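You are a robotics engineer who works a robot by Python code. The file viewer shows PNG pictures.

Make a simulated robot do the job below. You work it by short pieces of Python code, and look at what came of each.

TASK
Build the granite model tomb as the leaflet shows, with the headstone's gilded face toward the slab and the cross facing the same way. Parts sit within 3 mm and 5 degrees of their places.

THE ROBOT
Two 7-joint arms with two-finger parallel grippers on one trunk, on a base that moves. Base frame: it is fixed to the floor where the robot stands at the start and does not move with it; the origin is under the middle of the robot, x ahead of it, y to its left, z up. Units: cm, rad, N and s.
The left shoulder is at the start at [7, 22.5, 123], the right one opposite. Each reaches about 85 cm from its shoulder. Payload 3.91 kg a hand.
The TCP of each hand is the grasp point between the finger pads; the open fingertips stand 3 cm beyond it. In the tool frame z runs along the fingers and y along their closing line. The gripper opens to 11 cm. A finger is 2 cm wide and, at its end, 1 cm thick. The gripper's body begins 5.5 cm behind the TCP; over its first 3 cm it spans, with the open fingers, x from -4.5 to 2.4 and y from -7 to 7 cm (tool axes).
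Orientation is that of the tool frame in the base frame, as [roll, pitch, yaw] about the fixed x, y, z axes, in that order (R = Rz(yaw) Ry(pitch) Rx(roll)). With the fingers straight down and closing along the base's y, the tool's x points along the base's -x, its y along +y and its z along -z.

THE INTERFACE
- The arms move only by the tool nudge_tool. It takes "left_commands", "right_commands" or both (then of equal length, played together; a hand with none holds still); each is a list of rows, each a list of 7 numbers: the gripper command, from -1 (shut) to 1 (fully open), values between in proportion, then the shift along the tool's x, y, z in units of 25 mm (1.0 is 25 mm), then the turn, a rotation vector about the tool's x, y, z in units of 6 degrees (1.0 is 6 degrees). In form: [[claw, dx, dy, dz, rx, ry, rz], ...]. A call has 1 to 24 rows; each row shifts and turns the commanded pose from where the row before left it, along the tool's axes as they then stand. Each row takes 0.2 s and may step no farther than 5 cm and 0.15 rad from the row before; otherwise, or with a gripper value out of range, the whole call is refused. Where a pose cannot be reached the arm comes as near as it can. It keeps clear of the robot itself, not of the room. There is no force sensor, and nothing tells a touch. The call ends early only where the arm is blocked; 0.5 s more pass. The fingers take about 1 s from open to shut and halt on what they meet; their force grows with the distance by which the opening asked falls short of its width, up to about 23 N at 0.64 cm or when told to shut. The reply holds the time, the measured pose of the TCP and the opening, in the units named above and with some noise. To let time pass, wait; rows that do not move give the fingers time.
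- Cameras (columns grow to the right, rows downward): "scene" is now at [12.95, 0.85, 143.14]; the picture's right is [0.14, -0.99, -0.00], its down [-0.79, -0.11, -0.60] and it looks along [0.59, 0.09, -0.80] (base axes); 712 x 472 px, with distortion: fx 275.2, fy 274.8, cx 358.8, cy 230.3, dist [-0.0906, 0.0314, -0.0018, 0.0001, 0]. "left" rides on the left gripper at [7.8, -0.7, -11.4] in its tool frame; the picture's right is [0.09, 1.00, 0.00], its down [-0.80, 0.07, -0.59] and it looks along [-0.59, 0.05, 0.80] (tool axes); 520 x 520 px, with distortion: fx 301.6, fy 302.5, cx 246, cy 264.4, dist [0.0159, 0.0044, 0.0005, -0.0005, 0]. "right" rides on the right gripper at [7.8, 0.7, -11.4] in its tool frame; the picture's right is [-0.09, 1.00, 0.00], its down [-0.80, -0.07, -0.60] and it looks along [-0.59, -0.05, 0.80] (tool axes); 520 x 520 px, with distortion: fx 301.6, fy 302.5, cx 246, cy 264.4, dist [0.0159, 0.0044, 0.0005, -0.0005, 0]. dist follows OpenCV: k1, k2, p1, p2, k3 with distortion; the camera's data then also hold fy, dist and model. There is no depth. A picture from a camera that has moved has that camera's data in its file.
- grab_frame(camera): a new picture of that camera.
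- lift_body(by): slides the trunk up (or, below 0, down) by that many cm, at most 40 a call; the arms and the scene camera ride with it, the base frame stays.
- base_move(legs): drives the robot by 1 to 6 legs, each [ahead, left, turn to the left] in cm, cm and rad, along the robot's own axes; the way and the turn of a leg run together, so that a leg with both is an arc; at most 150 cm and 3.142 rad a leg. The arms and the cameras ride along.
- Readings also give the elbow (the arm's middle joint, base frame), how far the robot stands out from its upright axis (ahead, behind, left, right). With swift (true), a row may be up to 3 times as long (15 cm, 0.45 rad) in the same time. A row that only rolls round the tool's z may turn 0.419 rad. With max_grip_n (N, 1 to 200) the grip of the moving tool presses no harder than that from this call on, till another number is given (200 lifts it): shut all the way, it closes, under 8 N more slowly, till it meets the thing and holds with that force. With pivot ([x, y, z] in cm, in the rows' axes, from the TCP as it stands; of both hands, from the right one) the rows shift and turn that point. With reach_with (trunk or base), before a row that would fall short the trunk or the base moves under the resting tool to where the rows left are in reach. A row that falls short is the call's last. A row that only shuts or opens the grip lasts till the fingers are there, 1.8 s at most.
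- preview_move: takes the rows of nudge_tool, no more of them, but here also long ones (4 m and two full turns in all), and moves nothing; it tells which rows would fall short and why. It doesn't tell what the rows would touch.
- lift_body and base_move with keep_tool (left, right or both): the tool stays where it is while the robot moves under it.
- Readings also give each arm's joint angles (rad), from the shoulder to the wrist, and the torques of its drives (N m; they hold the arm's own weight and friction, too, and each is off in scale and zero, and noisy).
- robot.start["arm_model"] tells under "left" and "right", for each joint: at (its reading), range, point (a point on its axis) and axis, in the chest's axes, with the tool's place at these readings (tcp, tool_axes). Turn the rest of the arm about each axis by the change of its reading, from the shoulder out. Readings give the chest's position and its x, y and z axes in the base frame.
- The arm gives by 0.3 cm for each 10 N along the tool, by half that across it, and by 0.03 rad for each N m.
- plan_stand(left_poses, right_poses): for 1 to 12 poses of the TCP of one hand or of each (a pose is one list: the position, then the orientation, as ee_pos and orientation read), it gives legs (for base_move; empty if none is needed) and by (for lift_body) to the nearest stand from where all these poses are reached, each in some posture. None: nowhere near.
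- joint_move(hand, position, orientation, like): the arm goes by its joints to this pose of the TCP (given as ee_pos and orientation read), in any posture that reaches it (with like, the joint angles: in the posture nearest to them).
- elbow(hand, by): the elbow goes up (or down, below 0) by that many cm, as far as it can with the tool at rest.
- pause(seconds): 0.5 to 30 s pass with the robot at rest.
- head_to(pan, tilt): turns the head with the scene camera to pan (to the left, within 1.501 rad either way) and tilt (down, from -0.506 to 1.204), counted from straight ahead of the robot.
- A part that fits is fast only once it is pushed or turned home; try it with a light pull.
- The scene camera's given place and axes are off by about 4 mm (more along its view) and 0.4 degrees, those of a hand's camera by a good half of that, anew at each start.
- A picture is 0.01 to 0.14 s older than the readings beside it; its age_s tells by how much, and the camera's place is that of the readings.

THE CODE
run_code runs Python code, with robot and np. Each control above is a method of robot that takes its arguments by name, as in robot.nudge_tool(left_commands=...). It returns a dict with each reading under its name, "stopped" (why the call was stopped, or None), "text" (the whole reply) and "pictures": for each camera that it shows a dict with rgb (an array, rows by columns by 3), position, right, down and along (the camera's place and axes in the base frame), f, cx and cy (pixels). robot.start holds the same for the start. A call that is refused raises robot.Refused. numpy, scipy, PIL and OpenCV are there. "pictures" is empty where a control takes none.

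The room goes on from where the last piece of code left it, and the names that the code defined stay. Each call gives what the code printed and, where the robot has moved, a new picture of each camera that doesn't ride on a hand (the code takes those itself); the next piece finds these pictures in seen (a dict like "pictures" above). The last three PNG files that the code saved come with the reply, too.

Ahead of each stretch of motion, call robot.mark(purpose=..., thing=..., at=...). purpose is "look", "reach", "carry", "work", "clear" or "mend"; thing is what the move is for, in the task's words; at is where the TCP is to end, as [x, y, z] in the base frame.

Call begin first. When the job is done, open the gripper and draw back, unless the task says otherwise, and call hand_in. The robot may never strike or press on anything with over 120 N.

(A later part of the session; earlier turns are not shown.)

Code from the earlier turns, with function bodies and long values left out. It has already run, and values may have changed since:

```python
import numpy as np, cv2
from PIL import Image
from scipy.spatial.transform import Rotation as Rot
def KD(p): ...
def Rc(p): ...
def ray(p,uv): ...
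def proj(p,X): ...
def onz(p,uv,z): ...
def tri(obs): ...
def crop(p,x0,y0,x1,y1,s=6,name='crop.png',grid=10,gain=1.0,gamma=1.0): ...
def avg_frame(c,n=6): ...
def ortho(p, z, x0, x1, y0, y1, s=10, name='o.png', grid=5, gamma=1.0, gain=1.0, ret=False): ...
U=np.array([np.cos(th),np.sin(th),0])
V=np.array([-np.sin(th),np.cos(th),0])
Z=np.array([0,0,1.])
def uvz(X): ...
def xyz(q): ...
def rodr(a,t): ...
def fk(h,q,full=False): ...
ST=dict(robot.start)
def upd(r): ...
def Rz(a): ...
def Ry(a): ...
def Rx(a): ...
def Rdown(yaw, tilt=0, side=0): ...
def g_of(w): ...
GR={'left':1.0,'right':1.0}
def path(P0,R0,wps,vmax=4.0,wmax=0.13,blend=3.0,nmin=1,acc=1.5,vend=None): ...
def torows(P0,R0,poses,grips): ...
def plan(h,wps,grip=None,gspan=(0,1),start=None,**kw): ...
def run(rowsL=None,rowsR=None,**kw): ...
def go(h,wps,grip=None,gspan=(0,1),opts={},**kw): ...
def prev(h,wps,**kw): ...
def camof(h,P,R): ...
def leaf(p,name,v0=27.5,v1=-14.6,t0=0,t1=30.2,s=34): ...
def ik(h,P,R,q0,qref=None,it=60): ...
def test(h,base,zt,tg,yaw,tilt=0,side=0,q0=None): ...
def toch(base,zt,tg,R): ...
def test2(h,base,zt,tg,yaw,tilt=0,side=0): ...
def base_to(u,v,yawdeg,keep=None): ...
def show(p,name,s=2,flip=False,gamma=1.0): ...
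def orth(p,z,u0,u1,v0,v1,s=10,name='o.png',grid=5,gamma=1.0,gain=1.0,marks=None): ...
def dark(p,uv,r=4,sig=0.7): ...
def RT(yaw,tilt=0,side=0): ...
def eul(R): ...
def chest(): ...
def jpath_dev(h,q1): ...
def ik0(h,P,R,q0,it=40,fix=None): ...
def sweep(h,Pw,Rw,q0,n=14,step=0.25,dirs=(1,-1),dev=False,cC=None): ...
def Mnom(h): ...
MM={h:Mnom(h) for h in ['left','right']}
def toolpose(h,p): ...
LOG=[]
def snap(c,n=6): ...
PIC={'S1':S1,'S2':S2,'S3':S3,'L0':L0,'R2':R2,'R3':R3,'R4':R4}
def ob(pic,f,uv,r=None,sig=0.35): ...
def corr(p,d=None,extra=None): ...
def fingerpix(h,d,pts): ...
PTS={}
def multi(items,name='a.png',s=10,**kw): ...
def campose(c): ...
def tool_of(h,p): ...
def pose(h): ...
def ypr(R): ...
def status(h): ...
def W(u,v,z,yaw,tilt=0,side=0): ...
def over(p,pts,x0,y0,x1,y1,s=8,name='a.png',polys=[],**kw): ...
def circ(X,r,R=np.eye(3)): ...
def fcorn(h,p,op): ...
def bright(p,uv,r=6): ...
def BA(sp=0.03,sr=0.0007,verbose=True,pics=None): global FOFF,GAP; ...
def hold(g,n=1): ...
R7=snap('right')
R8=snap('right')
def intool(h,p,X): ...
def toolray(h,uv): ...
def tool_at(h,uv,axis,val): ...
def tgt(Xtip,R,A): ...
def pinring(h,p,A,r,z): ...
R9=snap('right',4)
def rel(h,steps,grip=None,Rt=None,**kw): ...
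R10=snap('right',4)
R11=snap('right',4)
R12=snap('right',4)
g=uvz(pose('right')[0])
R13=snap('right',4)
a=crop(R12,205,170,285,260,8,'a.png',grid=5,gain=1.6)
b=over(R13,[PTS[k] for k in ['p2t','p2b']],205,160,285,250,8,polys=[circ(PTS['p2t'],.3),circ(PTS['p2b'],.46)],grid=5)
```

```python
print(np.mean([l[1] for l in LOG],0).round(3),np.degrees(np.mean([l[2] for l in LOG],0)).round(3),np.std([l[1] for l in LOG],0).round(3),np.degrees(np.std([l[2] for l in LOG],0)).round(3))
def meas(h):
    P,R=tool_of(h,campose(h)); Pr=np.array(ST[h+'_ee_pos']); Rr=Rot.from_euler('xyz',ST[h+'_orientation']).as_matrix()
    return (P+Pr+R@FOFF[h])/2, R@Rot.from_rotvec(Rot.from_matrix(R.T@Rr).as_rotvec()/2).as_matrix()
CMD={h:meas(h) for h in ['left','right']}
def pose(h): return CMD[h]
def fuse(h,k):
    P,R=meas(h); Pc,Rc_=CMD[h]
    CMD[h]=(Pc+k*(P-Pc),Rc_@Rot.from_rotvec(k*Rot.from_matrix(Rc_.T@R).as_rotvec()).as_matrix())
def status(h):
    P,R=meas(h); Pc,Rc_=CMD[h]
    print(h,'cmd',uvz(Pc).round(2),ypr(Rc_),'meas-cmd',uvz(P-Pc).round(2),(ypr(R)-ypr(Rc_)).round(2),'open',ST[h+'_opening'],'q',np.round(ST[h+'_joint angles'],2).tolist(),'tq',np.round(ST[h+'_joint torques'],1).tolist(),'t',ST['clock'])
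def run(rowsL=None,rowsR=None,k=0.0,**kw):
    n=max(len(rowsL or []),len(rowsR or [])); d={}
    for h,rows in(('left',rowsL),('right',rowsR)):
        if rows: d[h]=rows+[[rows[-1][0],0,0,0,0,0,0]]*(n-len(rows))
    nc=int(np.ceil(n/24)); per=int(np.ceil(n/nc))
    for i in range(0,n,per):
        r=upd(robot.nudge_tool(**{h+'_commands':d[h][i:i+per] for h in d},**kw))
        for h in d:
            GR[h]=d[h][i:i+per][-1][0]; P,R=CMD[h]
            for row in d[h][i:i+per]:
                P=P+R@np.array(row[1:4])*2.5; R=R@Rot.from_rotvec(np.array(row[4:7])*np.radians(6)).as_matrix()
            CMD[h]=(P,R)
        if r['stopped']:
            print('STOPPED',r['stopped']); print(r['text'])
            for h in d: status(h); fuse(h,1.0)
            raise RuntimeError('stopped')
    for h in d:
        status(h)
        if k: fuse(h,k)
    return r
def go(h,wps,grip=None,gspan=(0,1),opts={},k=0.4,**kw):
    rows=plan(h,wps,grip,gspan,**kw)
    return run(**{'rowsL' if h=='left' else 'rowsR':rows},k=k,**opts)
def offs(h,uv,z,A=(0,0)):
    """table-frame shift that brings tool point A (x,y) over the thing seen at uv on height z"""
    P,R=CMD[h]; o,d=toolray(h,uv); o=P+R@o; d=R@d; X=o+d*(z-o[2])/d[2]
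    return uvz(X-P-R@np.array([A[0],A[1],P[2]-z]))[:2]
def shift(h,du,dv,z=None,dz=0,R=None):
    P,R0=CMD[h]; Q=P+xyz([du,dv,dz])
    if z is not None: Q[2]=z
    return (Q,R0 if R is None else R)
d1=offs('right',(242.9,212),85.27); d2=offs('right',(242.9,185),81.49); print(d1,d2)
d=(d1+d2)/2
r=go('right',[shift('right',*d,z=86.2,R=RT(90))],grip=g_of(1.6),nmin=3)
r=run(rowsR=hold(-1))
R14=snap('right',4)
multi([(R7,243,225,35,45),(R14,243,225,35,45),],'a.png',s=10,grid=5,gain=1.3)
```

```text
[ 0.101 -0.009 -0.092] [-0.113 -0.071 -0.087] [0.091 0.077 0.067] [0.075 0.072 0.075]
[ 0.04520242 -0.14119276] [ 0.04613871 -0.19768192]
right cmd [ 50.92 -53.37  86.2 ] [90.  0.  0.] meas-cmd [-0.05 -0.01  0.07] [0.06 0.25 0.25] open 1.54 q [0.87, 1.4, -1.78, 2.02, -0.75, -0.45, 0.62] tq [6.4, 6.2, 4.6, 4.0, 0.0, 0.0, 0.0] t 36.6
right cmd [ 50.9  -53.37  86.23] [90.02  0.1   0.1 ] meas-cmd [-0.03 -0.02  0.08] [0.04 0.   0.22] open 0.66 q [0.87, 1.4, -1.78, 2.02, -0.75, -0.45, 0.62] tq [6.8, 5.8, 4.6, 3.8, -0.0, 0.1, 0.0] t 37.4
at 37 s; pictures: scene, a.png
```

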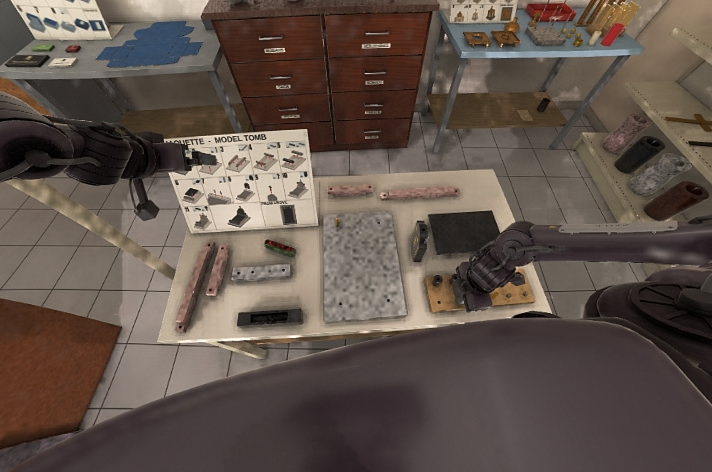

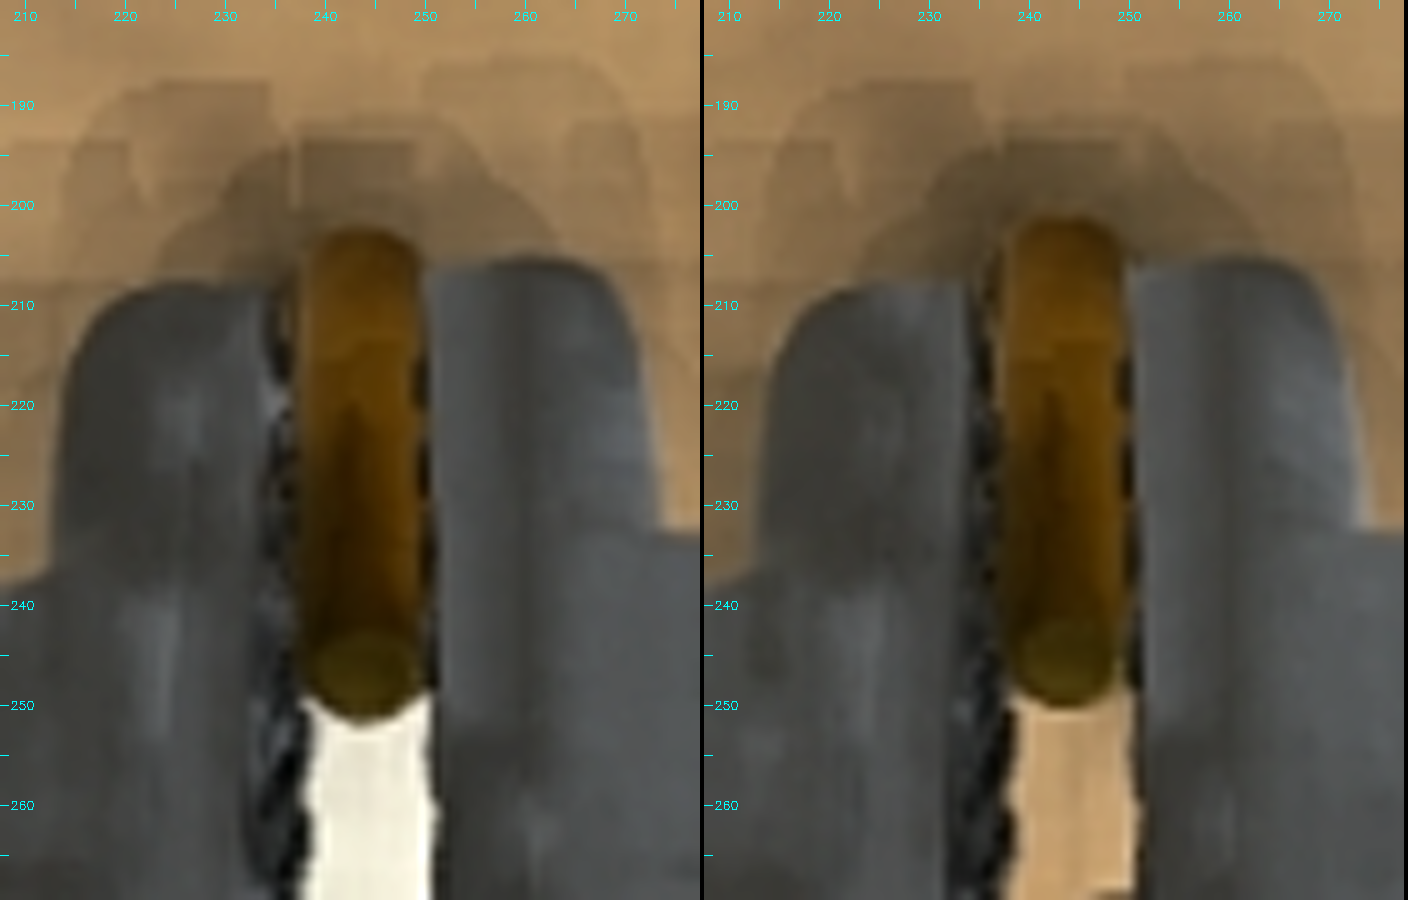

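```python
ROFF=np.array([0.08,-0.01,-0.08])
def meas(h):
    P,R=tool_of(h,campose(h)); Pr=np.array(ST[h+'_ee_pos']); Rr=Rot.from_euler('xyz',ST[h+'_orientation']).as_matrix()
    return (P+Pr-R@ROFF)/2, R@Rot.from_rotvec(Rot.from_matrix(R.T@Rr).as_rotvec()/2).as_matrix()
def here(h,z=None,dz=0): return shift(h,0,0,z,dz)
def holeblob(p,X,r=11,name=None):
    g=proj(corr(p),X)[0]; im=p['rgb'].astype(np.float32).mean(2)
    x,y=int(round(g[0])),int(round(g[1])); w=cv2.resize(im[y-r:y+r+1,x-r:x+r+1],None,fx=8,fy=8,interpolation=cv2.INTER_CUBIC)
    return g
def fithole(p,X0,rad=0.46,arc=(0,360),span=0.35,sign=1):
    """finds a dark round hole near X0 on its plane, by the edge; returns the pixel of its centre"""
    q=corr(p); im=cv2.GaussianBlur(np.log(p['rgb'].astype(np.float32).mean(2)+15),(0,0),0.5)
    from scipy.ndimage import map_coordinates as mc
    t=np.radians(np.linspace(arc[0],arc[1],48)); e=np.c_[np.cos(t),np.sin(t),0*t]@np.array([U,V,Z])
    def sc(d,rr):
        X=np.array(X0)+xyz([d[0],d[1],0]); a=proj(q,X+e*(rr+0.05)); b=proj(q,X+e*(rr-0.05))
        df=sign*(mc(im,[a[:,1],a[:,0]],order=1)-mc(im,[b[:,1],b[:,0]],order=1)); return np.mean(np.sqrt(np.clip(df,0,None)))
    G=np.arange(-span,span+1e-6,0.04); best=max((sc((a,b),rad),a,b) for a in G for b in G)
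    G=np.arange(-0.04,0.041,0.01); best=max((sc((best[1]+a,best[2]+b),rad+dr),best[1]+a,best[2]+b,rad+dr) for a in G for b in G for dr in(-0.04,-0.02,0,0.02,0.04))
    X=np.array(X0)+xyz([best[1],best[2],0]); return proj(q,X)[0],X,best[3],best[0]
print(fithole(R8,PTS['FL']))
robot.mark(purpose='carry',thing='the second brass pin',at=xyz([77.9,-34.6,86.2]).tolist())
r=go('right',[here('right',93),W(56,-37,93,90),W(74,-35,92,90),W(77.9,-34.62,90.0,90)],acc=1.0,blend=4)
R15=snap('right',4); PIC['R15']=R15
uv,X,rr,s_=fithole(R15,PTS['FR']); print(uv,uvz(X),rr,s_)
over(R15,[X],205,160,285,240,9,polys=[circ(X,rr)],grid=5); show(R15,'b.png')
```

```text
(array([246.31055342, 177.39125576]), array([80.35743716,  9.25808752, 81.45073533]), 0.42000000000000004, np.float32(0.7788189))
right cmd [ 77.9  -34.62  90.  ] [90.  0.  0.] meas-cmd [-0.13  0.09 -0.07] [0.03 0.2  0.15] open 0.66 q [1.23, 0.48, -1.66, 1.05, -1.2, -0.14, 0.74] tq [19.8, 0.2, 6.4, 1.7, -0.0, 0.1, -0.0] t 41.2
[243.23039884 181.45683524] [ 77.83006629 -34.69759556  81.45476481] 0.42000000000000004 0.81764823
at 41 s; pictures: scene, a.png, b.png
```

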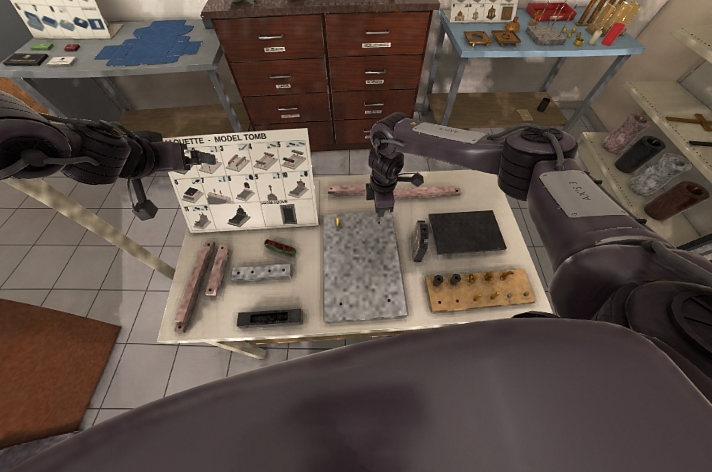

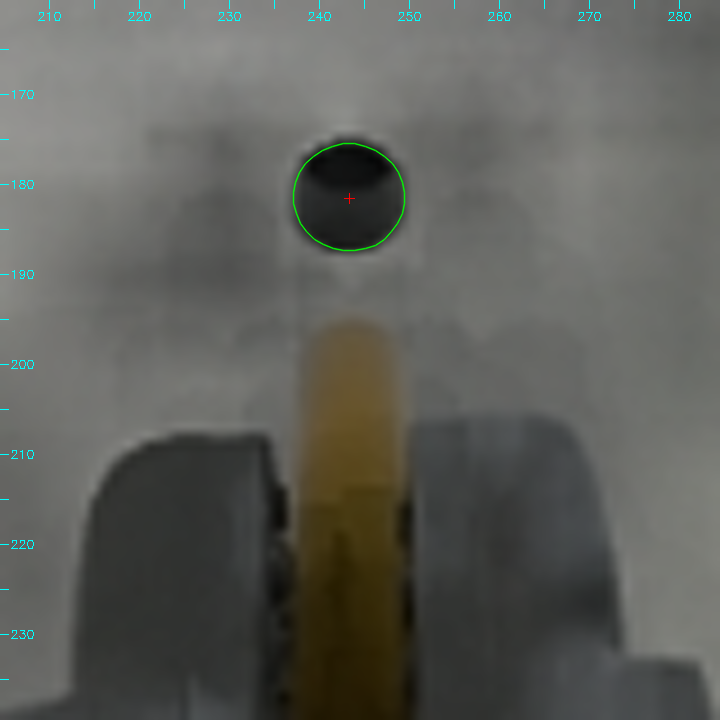

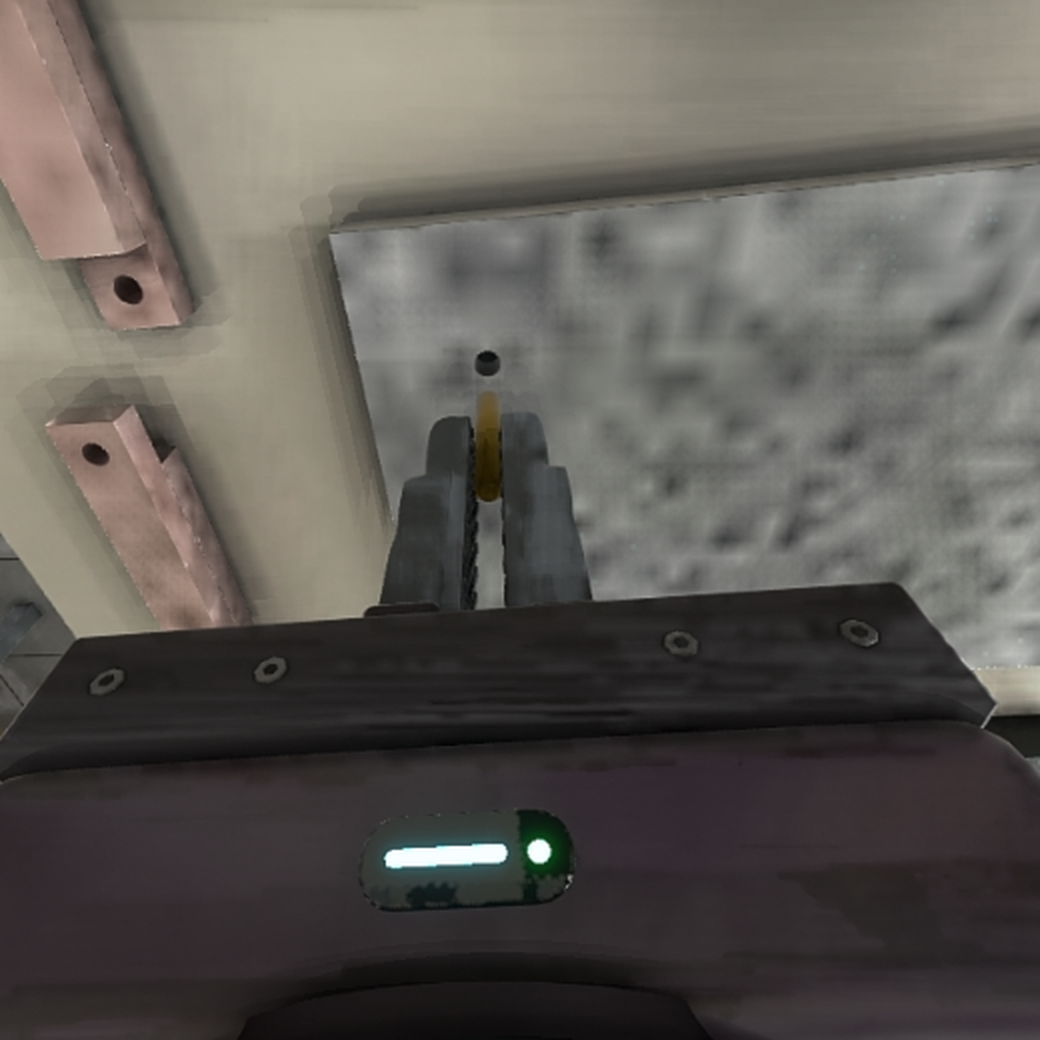

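```python
ob('R15','FR',(243.2,181.3)); print(ob('R15','kLf_l',(64,144.5),11),ob('R15','kSf_r',(47.5,226.5),10))
A=np.array([0.02,-0.01,5.65])
d=offs('right',(243.2,181.3),81.45,A); print(d)
r=go('right',[shift('right',*d,z=87.5,R=RT(90))],nmin=3,k=0.2)
def cmdpic(h,p):
    """the picture with the camera placed by the commanded pose"""
    P,R=CMD[h]; q=dict(p); q['position']=P+R@(MM[h][1]-FOFF[h]); q['right'],q['down'],q['along']=(R@MM[h][0]).T; return q
def checkpin(h,A,z,rp=0.4,rh=0.46,name='a.png',gain=1.8):
    p=cmdpic(h,snap(h,4)); P,R=CMD[h]; X=P+R@np.array([A[0],A[1],P[2]-z]); c=proj(corr(p),X)[0]
    a=crop(p,int(c[0])-20,int(c[1])-20,int(c[0])+20,int(c[1])+20,16,name,grid=5,gain=gain)
    b=over(p,[X],int(c[0])-20,int(c[1])-20,int(c[0])+20,int(c[1])+20,16,name,polys=[circ(X,rh)],grid=5,gain=gain)
    Image.fromarray(np.hstack([a,b])).save(name); print('wanted centre',c.round(1)); return p
R16=checkpin('right',A,81.45)
```

```text
[ 63.84210243 144.44329291] [ 47.22200897 226.64159192]
[ 0.01803795 -0.16632476]
right cmd [ 77.87 -34.75  87.5 ] [90.  0.  0.] meas-cmd [-0.17  0.04  0.11] [0.   0.17 0.19] open 0.66 q [1.19, 0.46, -1.67, 0.99, -1.15, -0.14, 0.7] tq [19.7, 0.8, 6.1, 2.0, 0.1, -0.0, 0.1] t 42.2
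wanted centre [243.7 198.9]
at 42 s; pictures: scene, a.png
```

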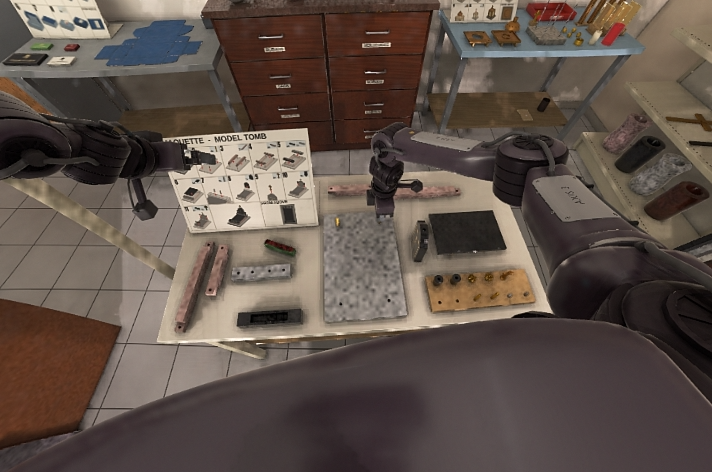

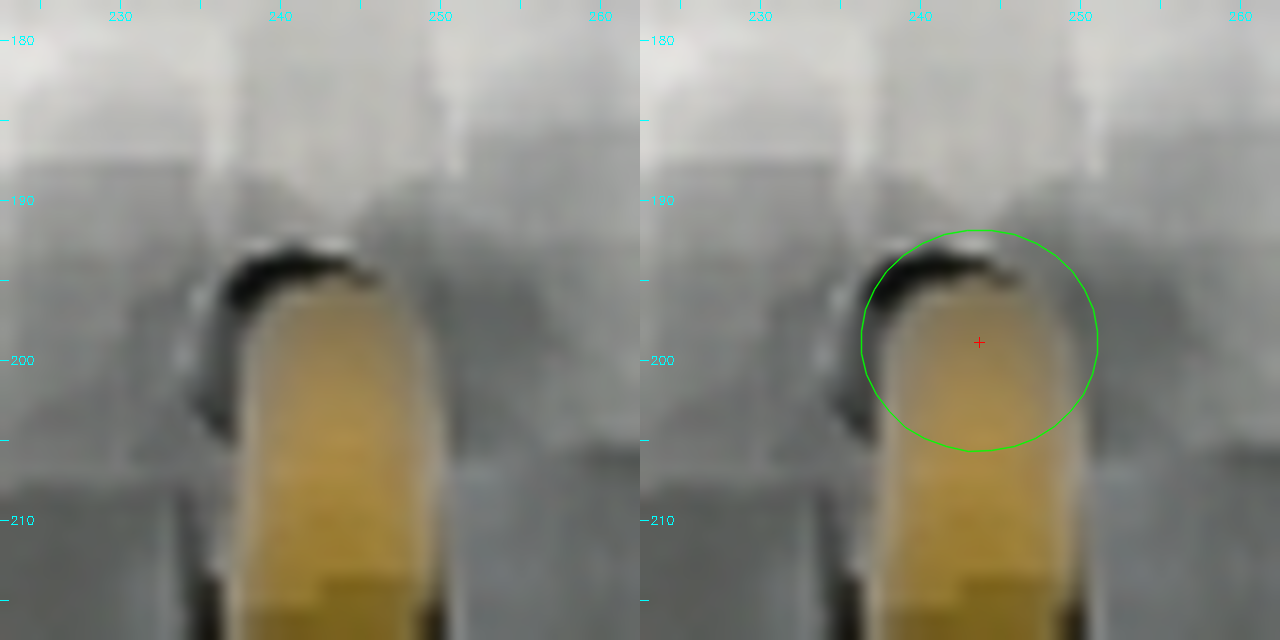

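```python
d=offs('right',(241.4,199.9),81.45,A); print(d)
r=rel('right',[(d[0]*0.9,d[1]*0.9,-0.08),(0,0,-0.2),(0,0,-0.3),(0,0,-0.4),(0,0,-0.4),(0,0,-0.2)])
R17=snap('right',4)
multi([(R14,243,225,35,45),(R17,243,225,35,45),],'a.png',s=8,grid=5,gain=1.5)
```

```text
[0.14913187 0.05604933]
right cmd [ 77.97 -34.69  85.94] [9.e+01 3.e-02 4.e-02] meas-cmd [-0.03  0.07  0.3 ] [ 0.01  0.04 -0.08] open 0.66 q [1.18, 0.41, -1.68, 0.91, -1.13, -0.12, 0.67] tq [16.1, 0.2, 4.0, 1.4, 0.4, 0.1, -0.1] t 43.6
at 44 s; pictures: scene, a.png
```

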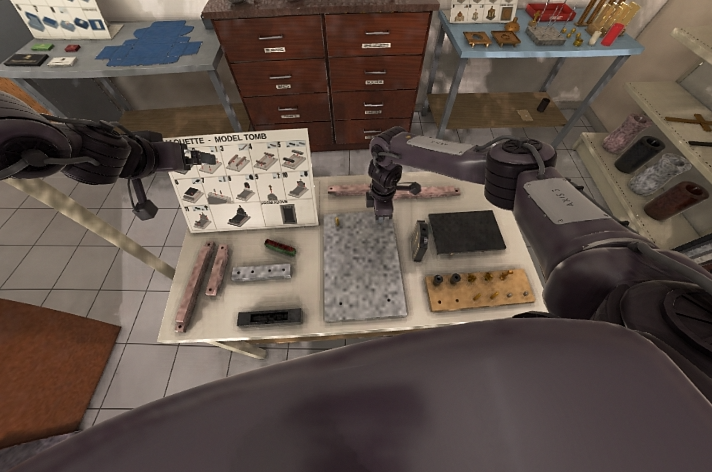

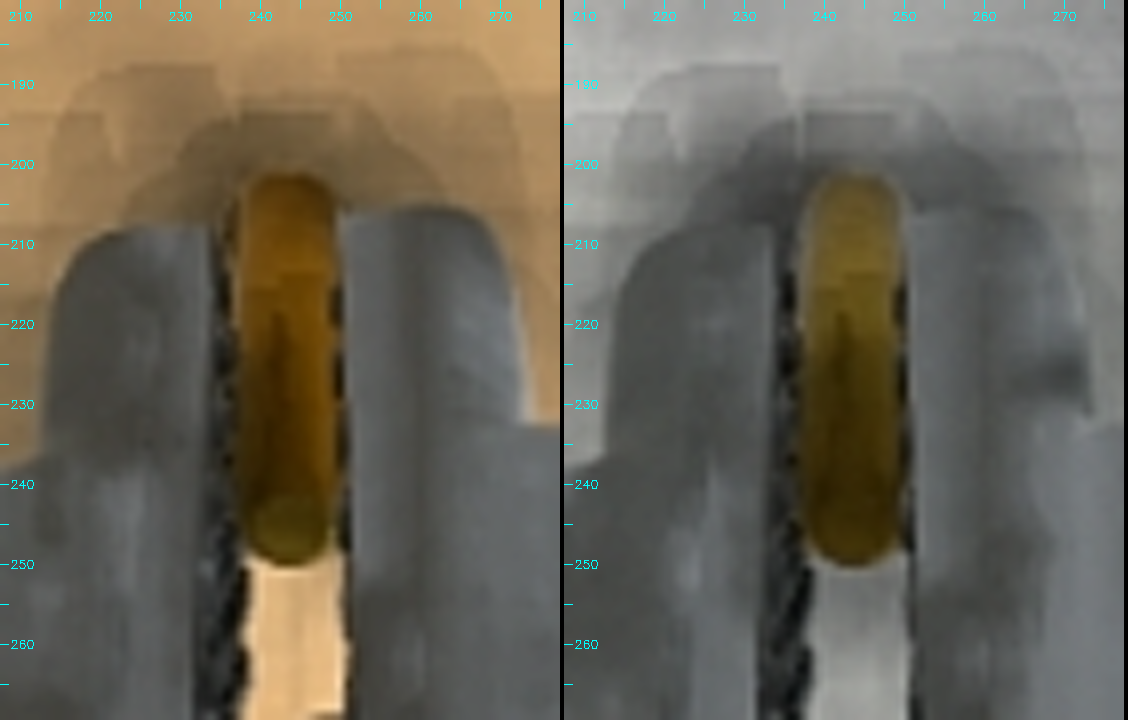

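```python
robot.mark(purpose='clear',thing='the second brass pin',at=xyz([78,-34.7,92]).tolist())
r=run(rowsR=hold(g_of(2.2)))
robot.mark(purpose='reach',thing='the third brass pin',at=xyz([50.87,-58.42,86.2]).tolist())
r=go('right',[here('right',92.5),W(56,-38,92.5,90),W(50.87,-58.42,92,90),W(50.87,-58.42,89.0,90)],acc=1.3,blend=4)
R18=snap('right',4); PIC['R18']=R18
def findpin(p,top,base):
    a=over(cmdpic('right',p),[top,base],215,165,275,235,12,polys=[circ(top,.3),circ(base,.46)],grid=5)
    b=crop(p,215,165,275,235,12,'a.png',grid=5); Image.fromarray(np.hstack([a,b])).save('a.png')
    print(proj(corr(cmdpic('right',p)),[top,base]).round(1))
findpin(R18,PTS['p3t'],PTS['p3b']); show(R18,'b.png')
```

```text
right cmd [ 77.97 -34.69  85.94] [9.e+01 3.e-02 4.e-02] meas-cmd [-0.04  0.02  0.05] [ 0.01  0.02 -0.11] open 2.24 q [1.17, 0.41, -1.68, 0.91, -1.12, -0.13, 0.67] tq [19.8, 0.4, 5.7, 1.4, 0.1, 0.1, -0.1] t 44.6
right cmd [ 50.87 -58.42  89.  ] [90.  0.  0.] meas-cmd [-0.25  0.08  0.12] [ 0.04 -0.04  0.03] open 2.24 q [0.9, 1.57, -1.76, 2.06, -0.78, -0.36, 0.51] tq [5.7, 6.0, 4.9, 3.4, -0.1, -0.0, 0.0] t 48.8
[[242.  216.1]
 [241.7 189.3]]
at 49 s; pictures: scene, a.png, b.png
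```

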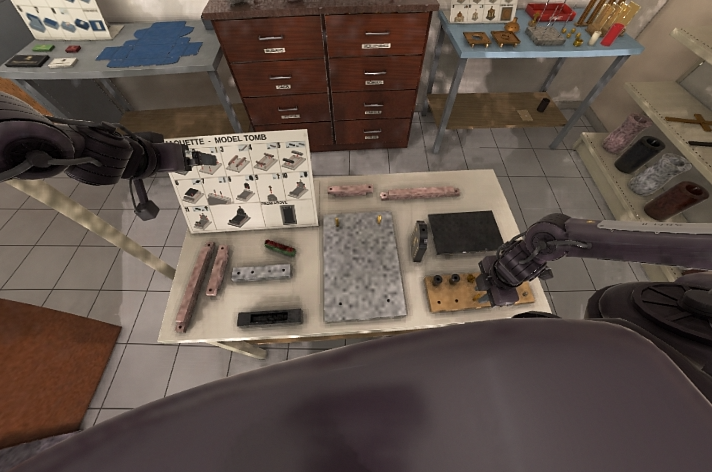

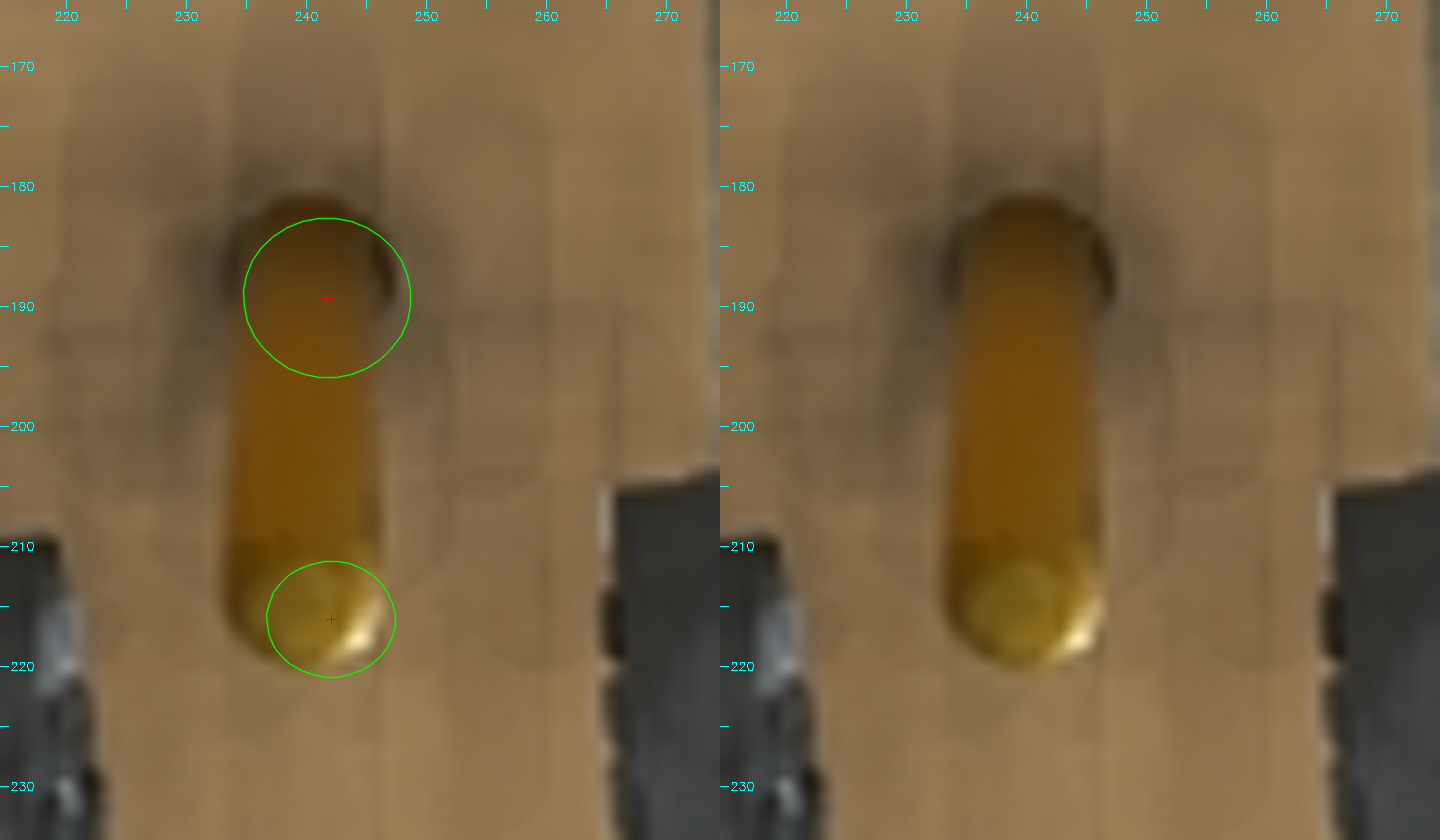

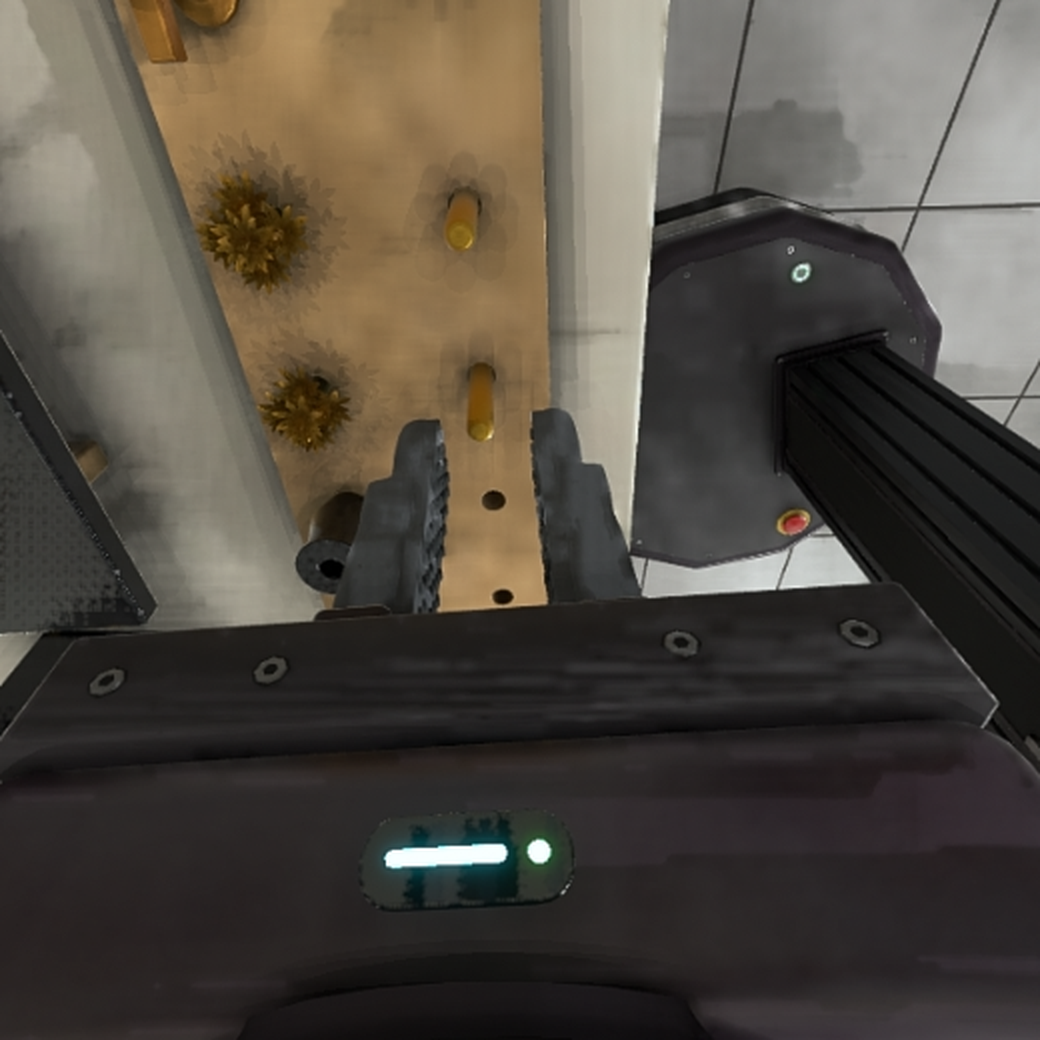

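```python
ob('R18','p3t',(239.9,215.3)); ob('R18','p3b',(240.2,187.3),None,.5); ob('R18','p2b',(246.5,250),8); ob('R18','p1b',(251,298),7)
d=(offs('right',(239.9,215.3),85.27)+offs('right',(240.2,187.3),81.49))/2; print(d)
r=go('right',[shift('right',*d,z=86.2,R=RT(90))],grip=g_of(1.6),nmin=3,k=0.2)
r=run(rowsR=hold(-1))
R19=snap('right',4)
assert 0.5<ST['right_opening']<0.85
robot.mark(purpose='carry',thing='the third brass pin',at=xyz([52.75,-21.35,86.2]).tolist())
r=go('right',[here('right',93),W(52.75,-21.35,93,90),W(52.75,-21.35,89.5,90)],acc=1.0,blend=3)
R20=snap('right',4); PIC['R20']=R20
uv,X,rr,s_=fithole(R20,PTS['NL']); print(uv,uvz(X),rr,s_)
a=over(R20,[X],215,165,275,255,9,polys=[circ(X,rr)],grid=5); b=crop(R19,215,165,275,255,9,'a.png',grid=5,gain=1.4); Image.fromarray(np.hstack([a,b])).save('a.png'); show(R20,'b.png')
```

```text
[ 0.2213886 -0.1393594]
right cmd [ 50.99 -58.53  86.2 ] [90.  0.  0.] meas-cmd [-0.04 -0.02  0.01] [ 0.12 -0.21  0.07] open 1.56 q [0.86, 1.5, -1.78, 1.97, -0.7, -0.36, 0.49] tq [5.5, 7.0, 4.7, 3.1, -0.0, 0.1, 0.0] t 50.0
right cmd [ 50.98 -58.53  86.2 ] [ 9.002e+01 -4.000e-02  1.000e-02] meas-cmd [-0.    0.01  0.02] [ 0.06 -0.23  0.03] open 0.65 q [0.86, 1.5, -1.78, 1.96, -0.7, -0.35, 0.49] tq [6.7, 6.9, 5.0, 3.2, 0.0, 0.0, 0.0] t 50.8
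right cmd [ 52.75 -21.35  89.5 ] [90.  0.  0.] meas-cmd [ 0.17 -0.07  0.17] [ 0.1  -0.21  0.06] open 0.65 q [1.25, 0.3, -1.92, 1.75, -1.18, -0.38, 1.61] tq [15.0, -1.1, 6.8, 3.2, -0.1, 0.1, 0.0] t 55.0
[246.03898119 187.20024378] [ 52.85071754 -21.25578881  81.45191945] 0.44 0.81552505
at 55 s; pictures: scene, a.png, b.png
```

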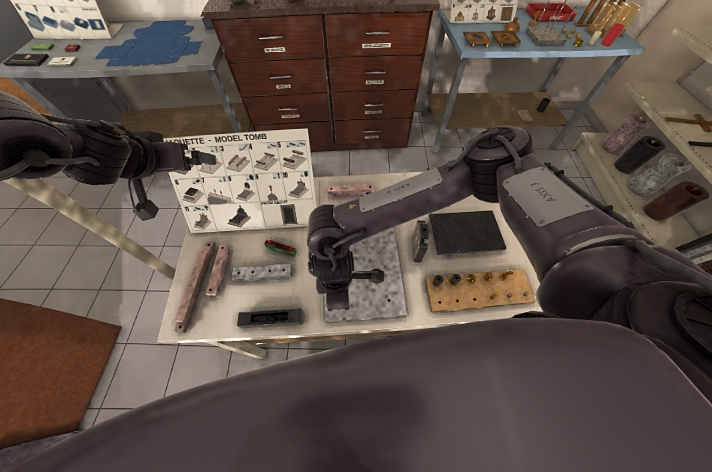

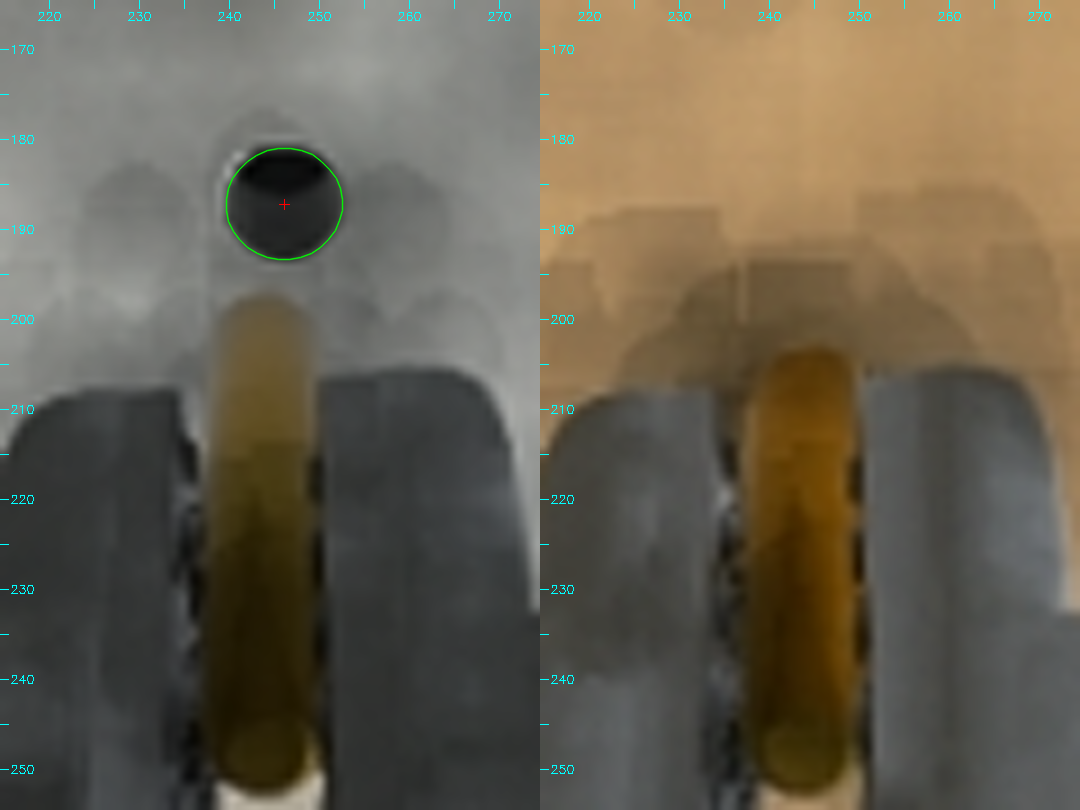

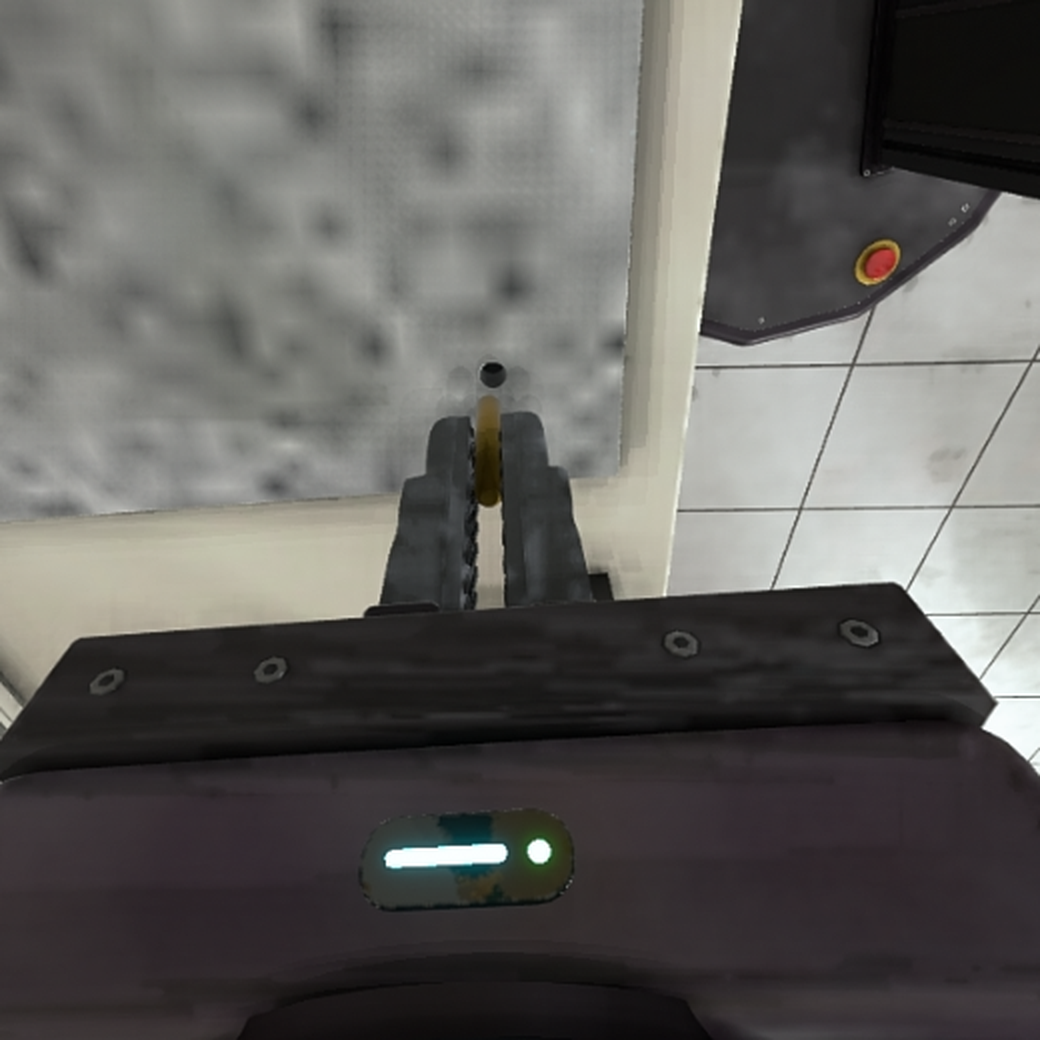

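```python
ob('R20','NL',(246.1,187.0))
A=np.array([-0.06,-0.01,5.6])
d=offs('right',(246.1,187.0),81.45,A); print(d)
r=go('right',[shift('right',*d,z=87.45,R=RT(90))],nmin=2,k=0.2)
R21=checkpin('right',A,81.45,gain=1.5)
```

```text
[-0.15530178  0.00837773]
right cmd [ 52.66 -21.37  87.45] [90.  0.  0.] meas-cmd [ 0.09  0.02 -0.09] [-0.01  0.24 -0.19] open 0.65 q [1.21, 0.28, -1.95, 1.7, -1.14, -0.41, 1.58] tq [14.9, -1.3, 6.5, 3.7, -0.1, 0.0, 0.0] t 55.9
wanted centre [243.8 200.7]
at 56 s; pictures: scene, a.png
```

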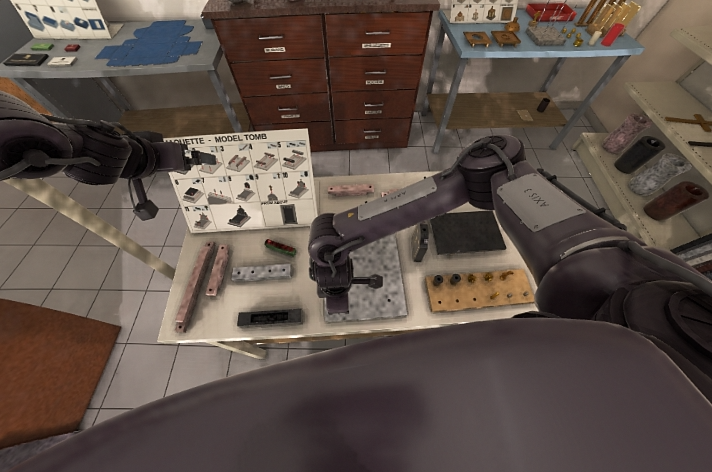

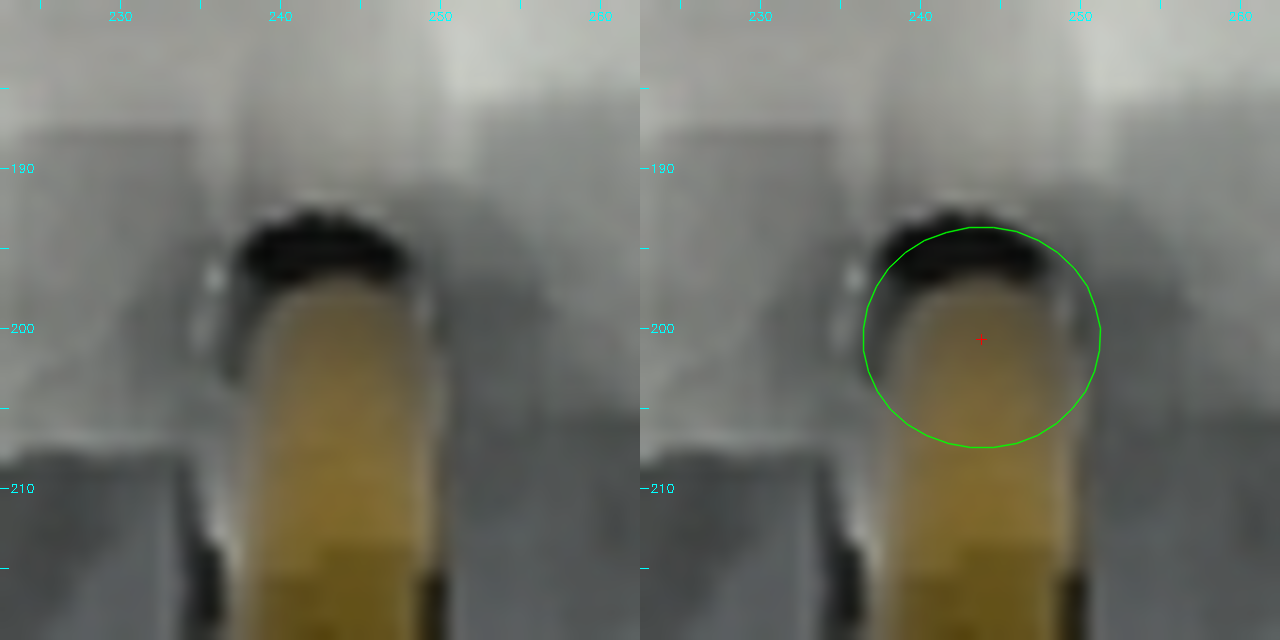

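```python
d=offs('right',(242.9,199.4),81.45,A); print(d)
r=rel('right',[(d[0]*0.8,d[1]*0.8,-0.1),(0,0,-0.25),(0,0,-0.4),(0,0,-0.45),(0,0,-0.3)])
R22=snap('right',4)
multi([(R19,243,225,35,45),(R22,243,225,35,45),],'a.png',s=8,grid=5,gain=1.5)
```

```text
[ 0.04909936 -0.08988579]
right cmd [ 52.72 -21.44  85.93] [ 9.e+01  5.e-02 -4.e-02] meas-cmd [-0.04 -0.03  0.28] [ 0.02  0.23 -0.15] open 0.65 q [1.19, 0.27, -1.96, 1.66, -1.11, -0.42, 1.55] tq [11.7, -1.1, 4.7, 2.6, 0.3, 0.1, -0.0] t 57.2
at 57 s; pictures: scene, a.png
```

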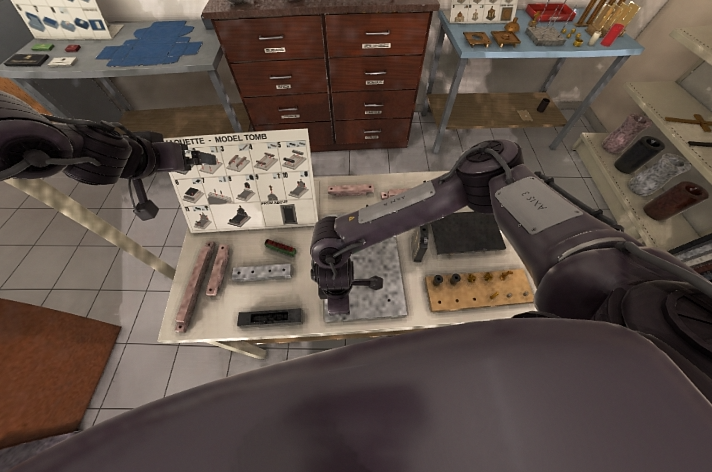

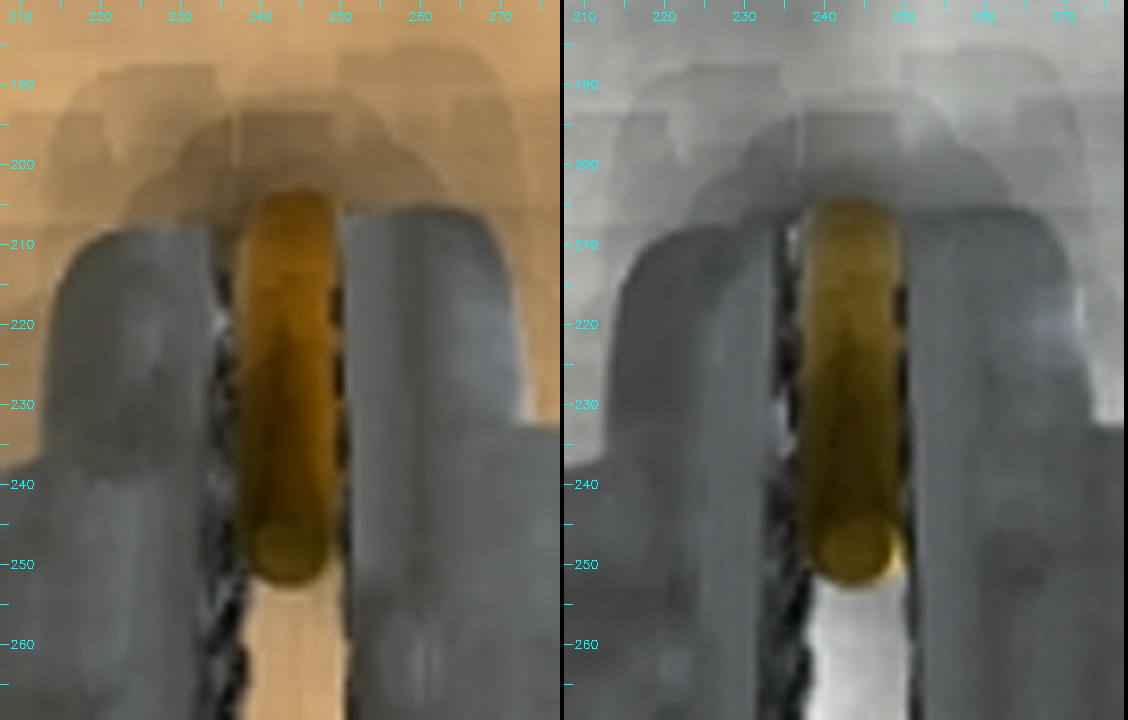

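```python
robot.mark(purpose='clear',thing='the third brass pin',at=xyz([52.7,-21.4,91]).tolist())
r=run(rowsR=hold(g_of(2.2)))
robot.mark(purpose='reach',thing='the fourth brass pin',at=xyz([50.87,-63.42,86.2]).tolist())
r=go('right',[here('right',92),W(50.9,-63.45,92,90),W(50.9,-63.45,89.0,90)],acc=1.3,blend=3)
R23=snap('right',4); PIC['R23']=R23
findpin(R23,PTS['p4t'],PTS['p4b']); show(R23,'b.png')
```

```text
right cmd [ 52.72 -21.44  85.93] [ 9.e+01  5.e-02 -4.e-02] meas-cmd [-0.2  -0.12 -0.12] [ 0.02  0.22 -0.23] open 2.24 q [1.18, 0.27, -1.96, 1.66, -1.1, -0.42, 1.54] tq [15.2, -1.0, 6.6, 3.4, 0.0, 0.1, -0.0] t 58.3
right cmd [ 50.9  -63.45  89.  ] [90.  0.  0.] meas-cmd [-0.08 -0.1   0.11] [ 0.05  0.25 -0.16] open 2.24 q [1.26, 1.69, -2.09, 1.99, -0.77, -0.27, 0.36] tq [4.3, 3.6, 5.1, 2.8, -0.1, 0.0, 0.0] t 62.4
[[244.5 217.9]
 [245.5 190.8]]
at 62 s; pictures: scene, a.png, b.png
```

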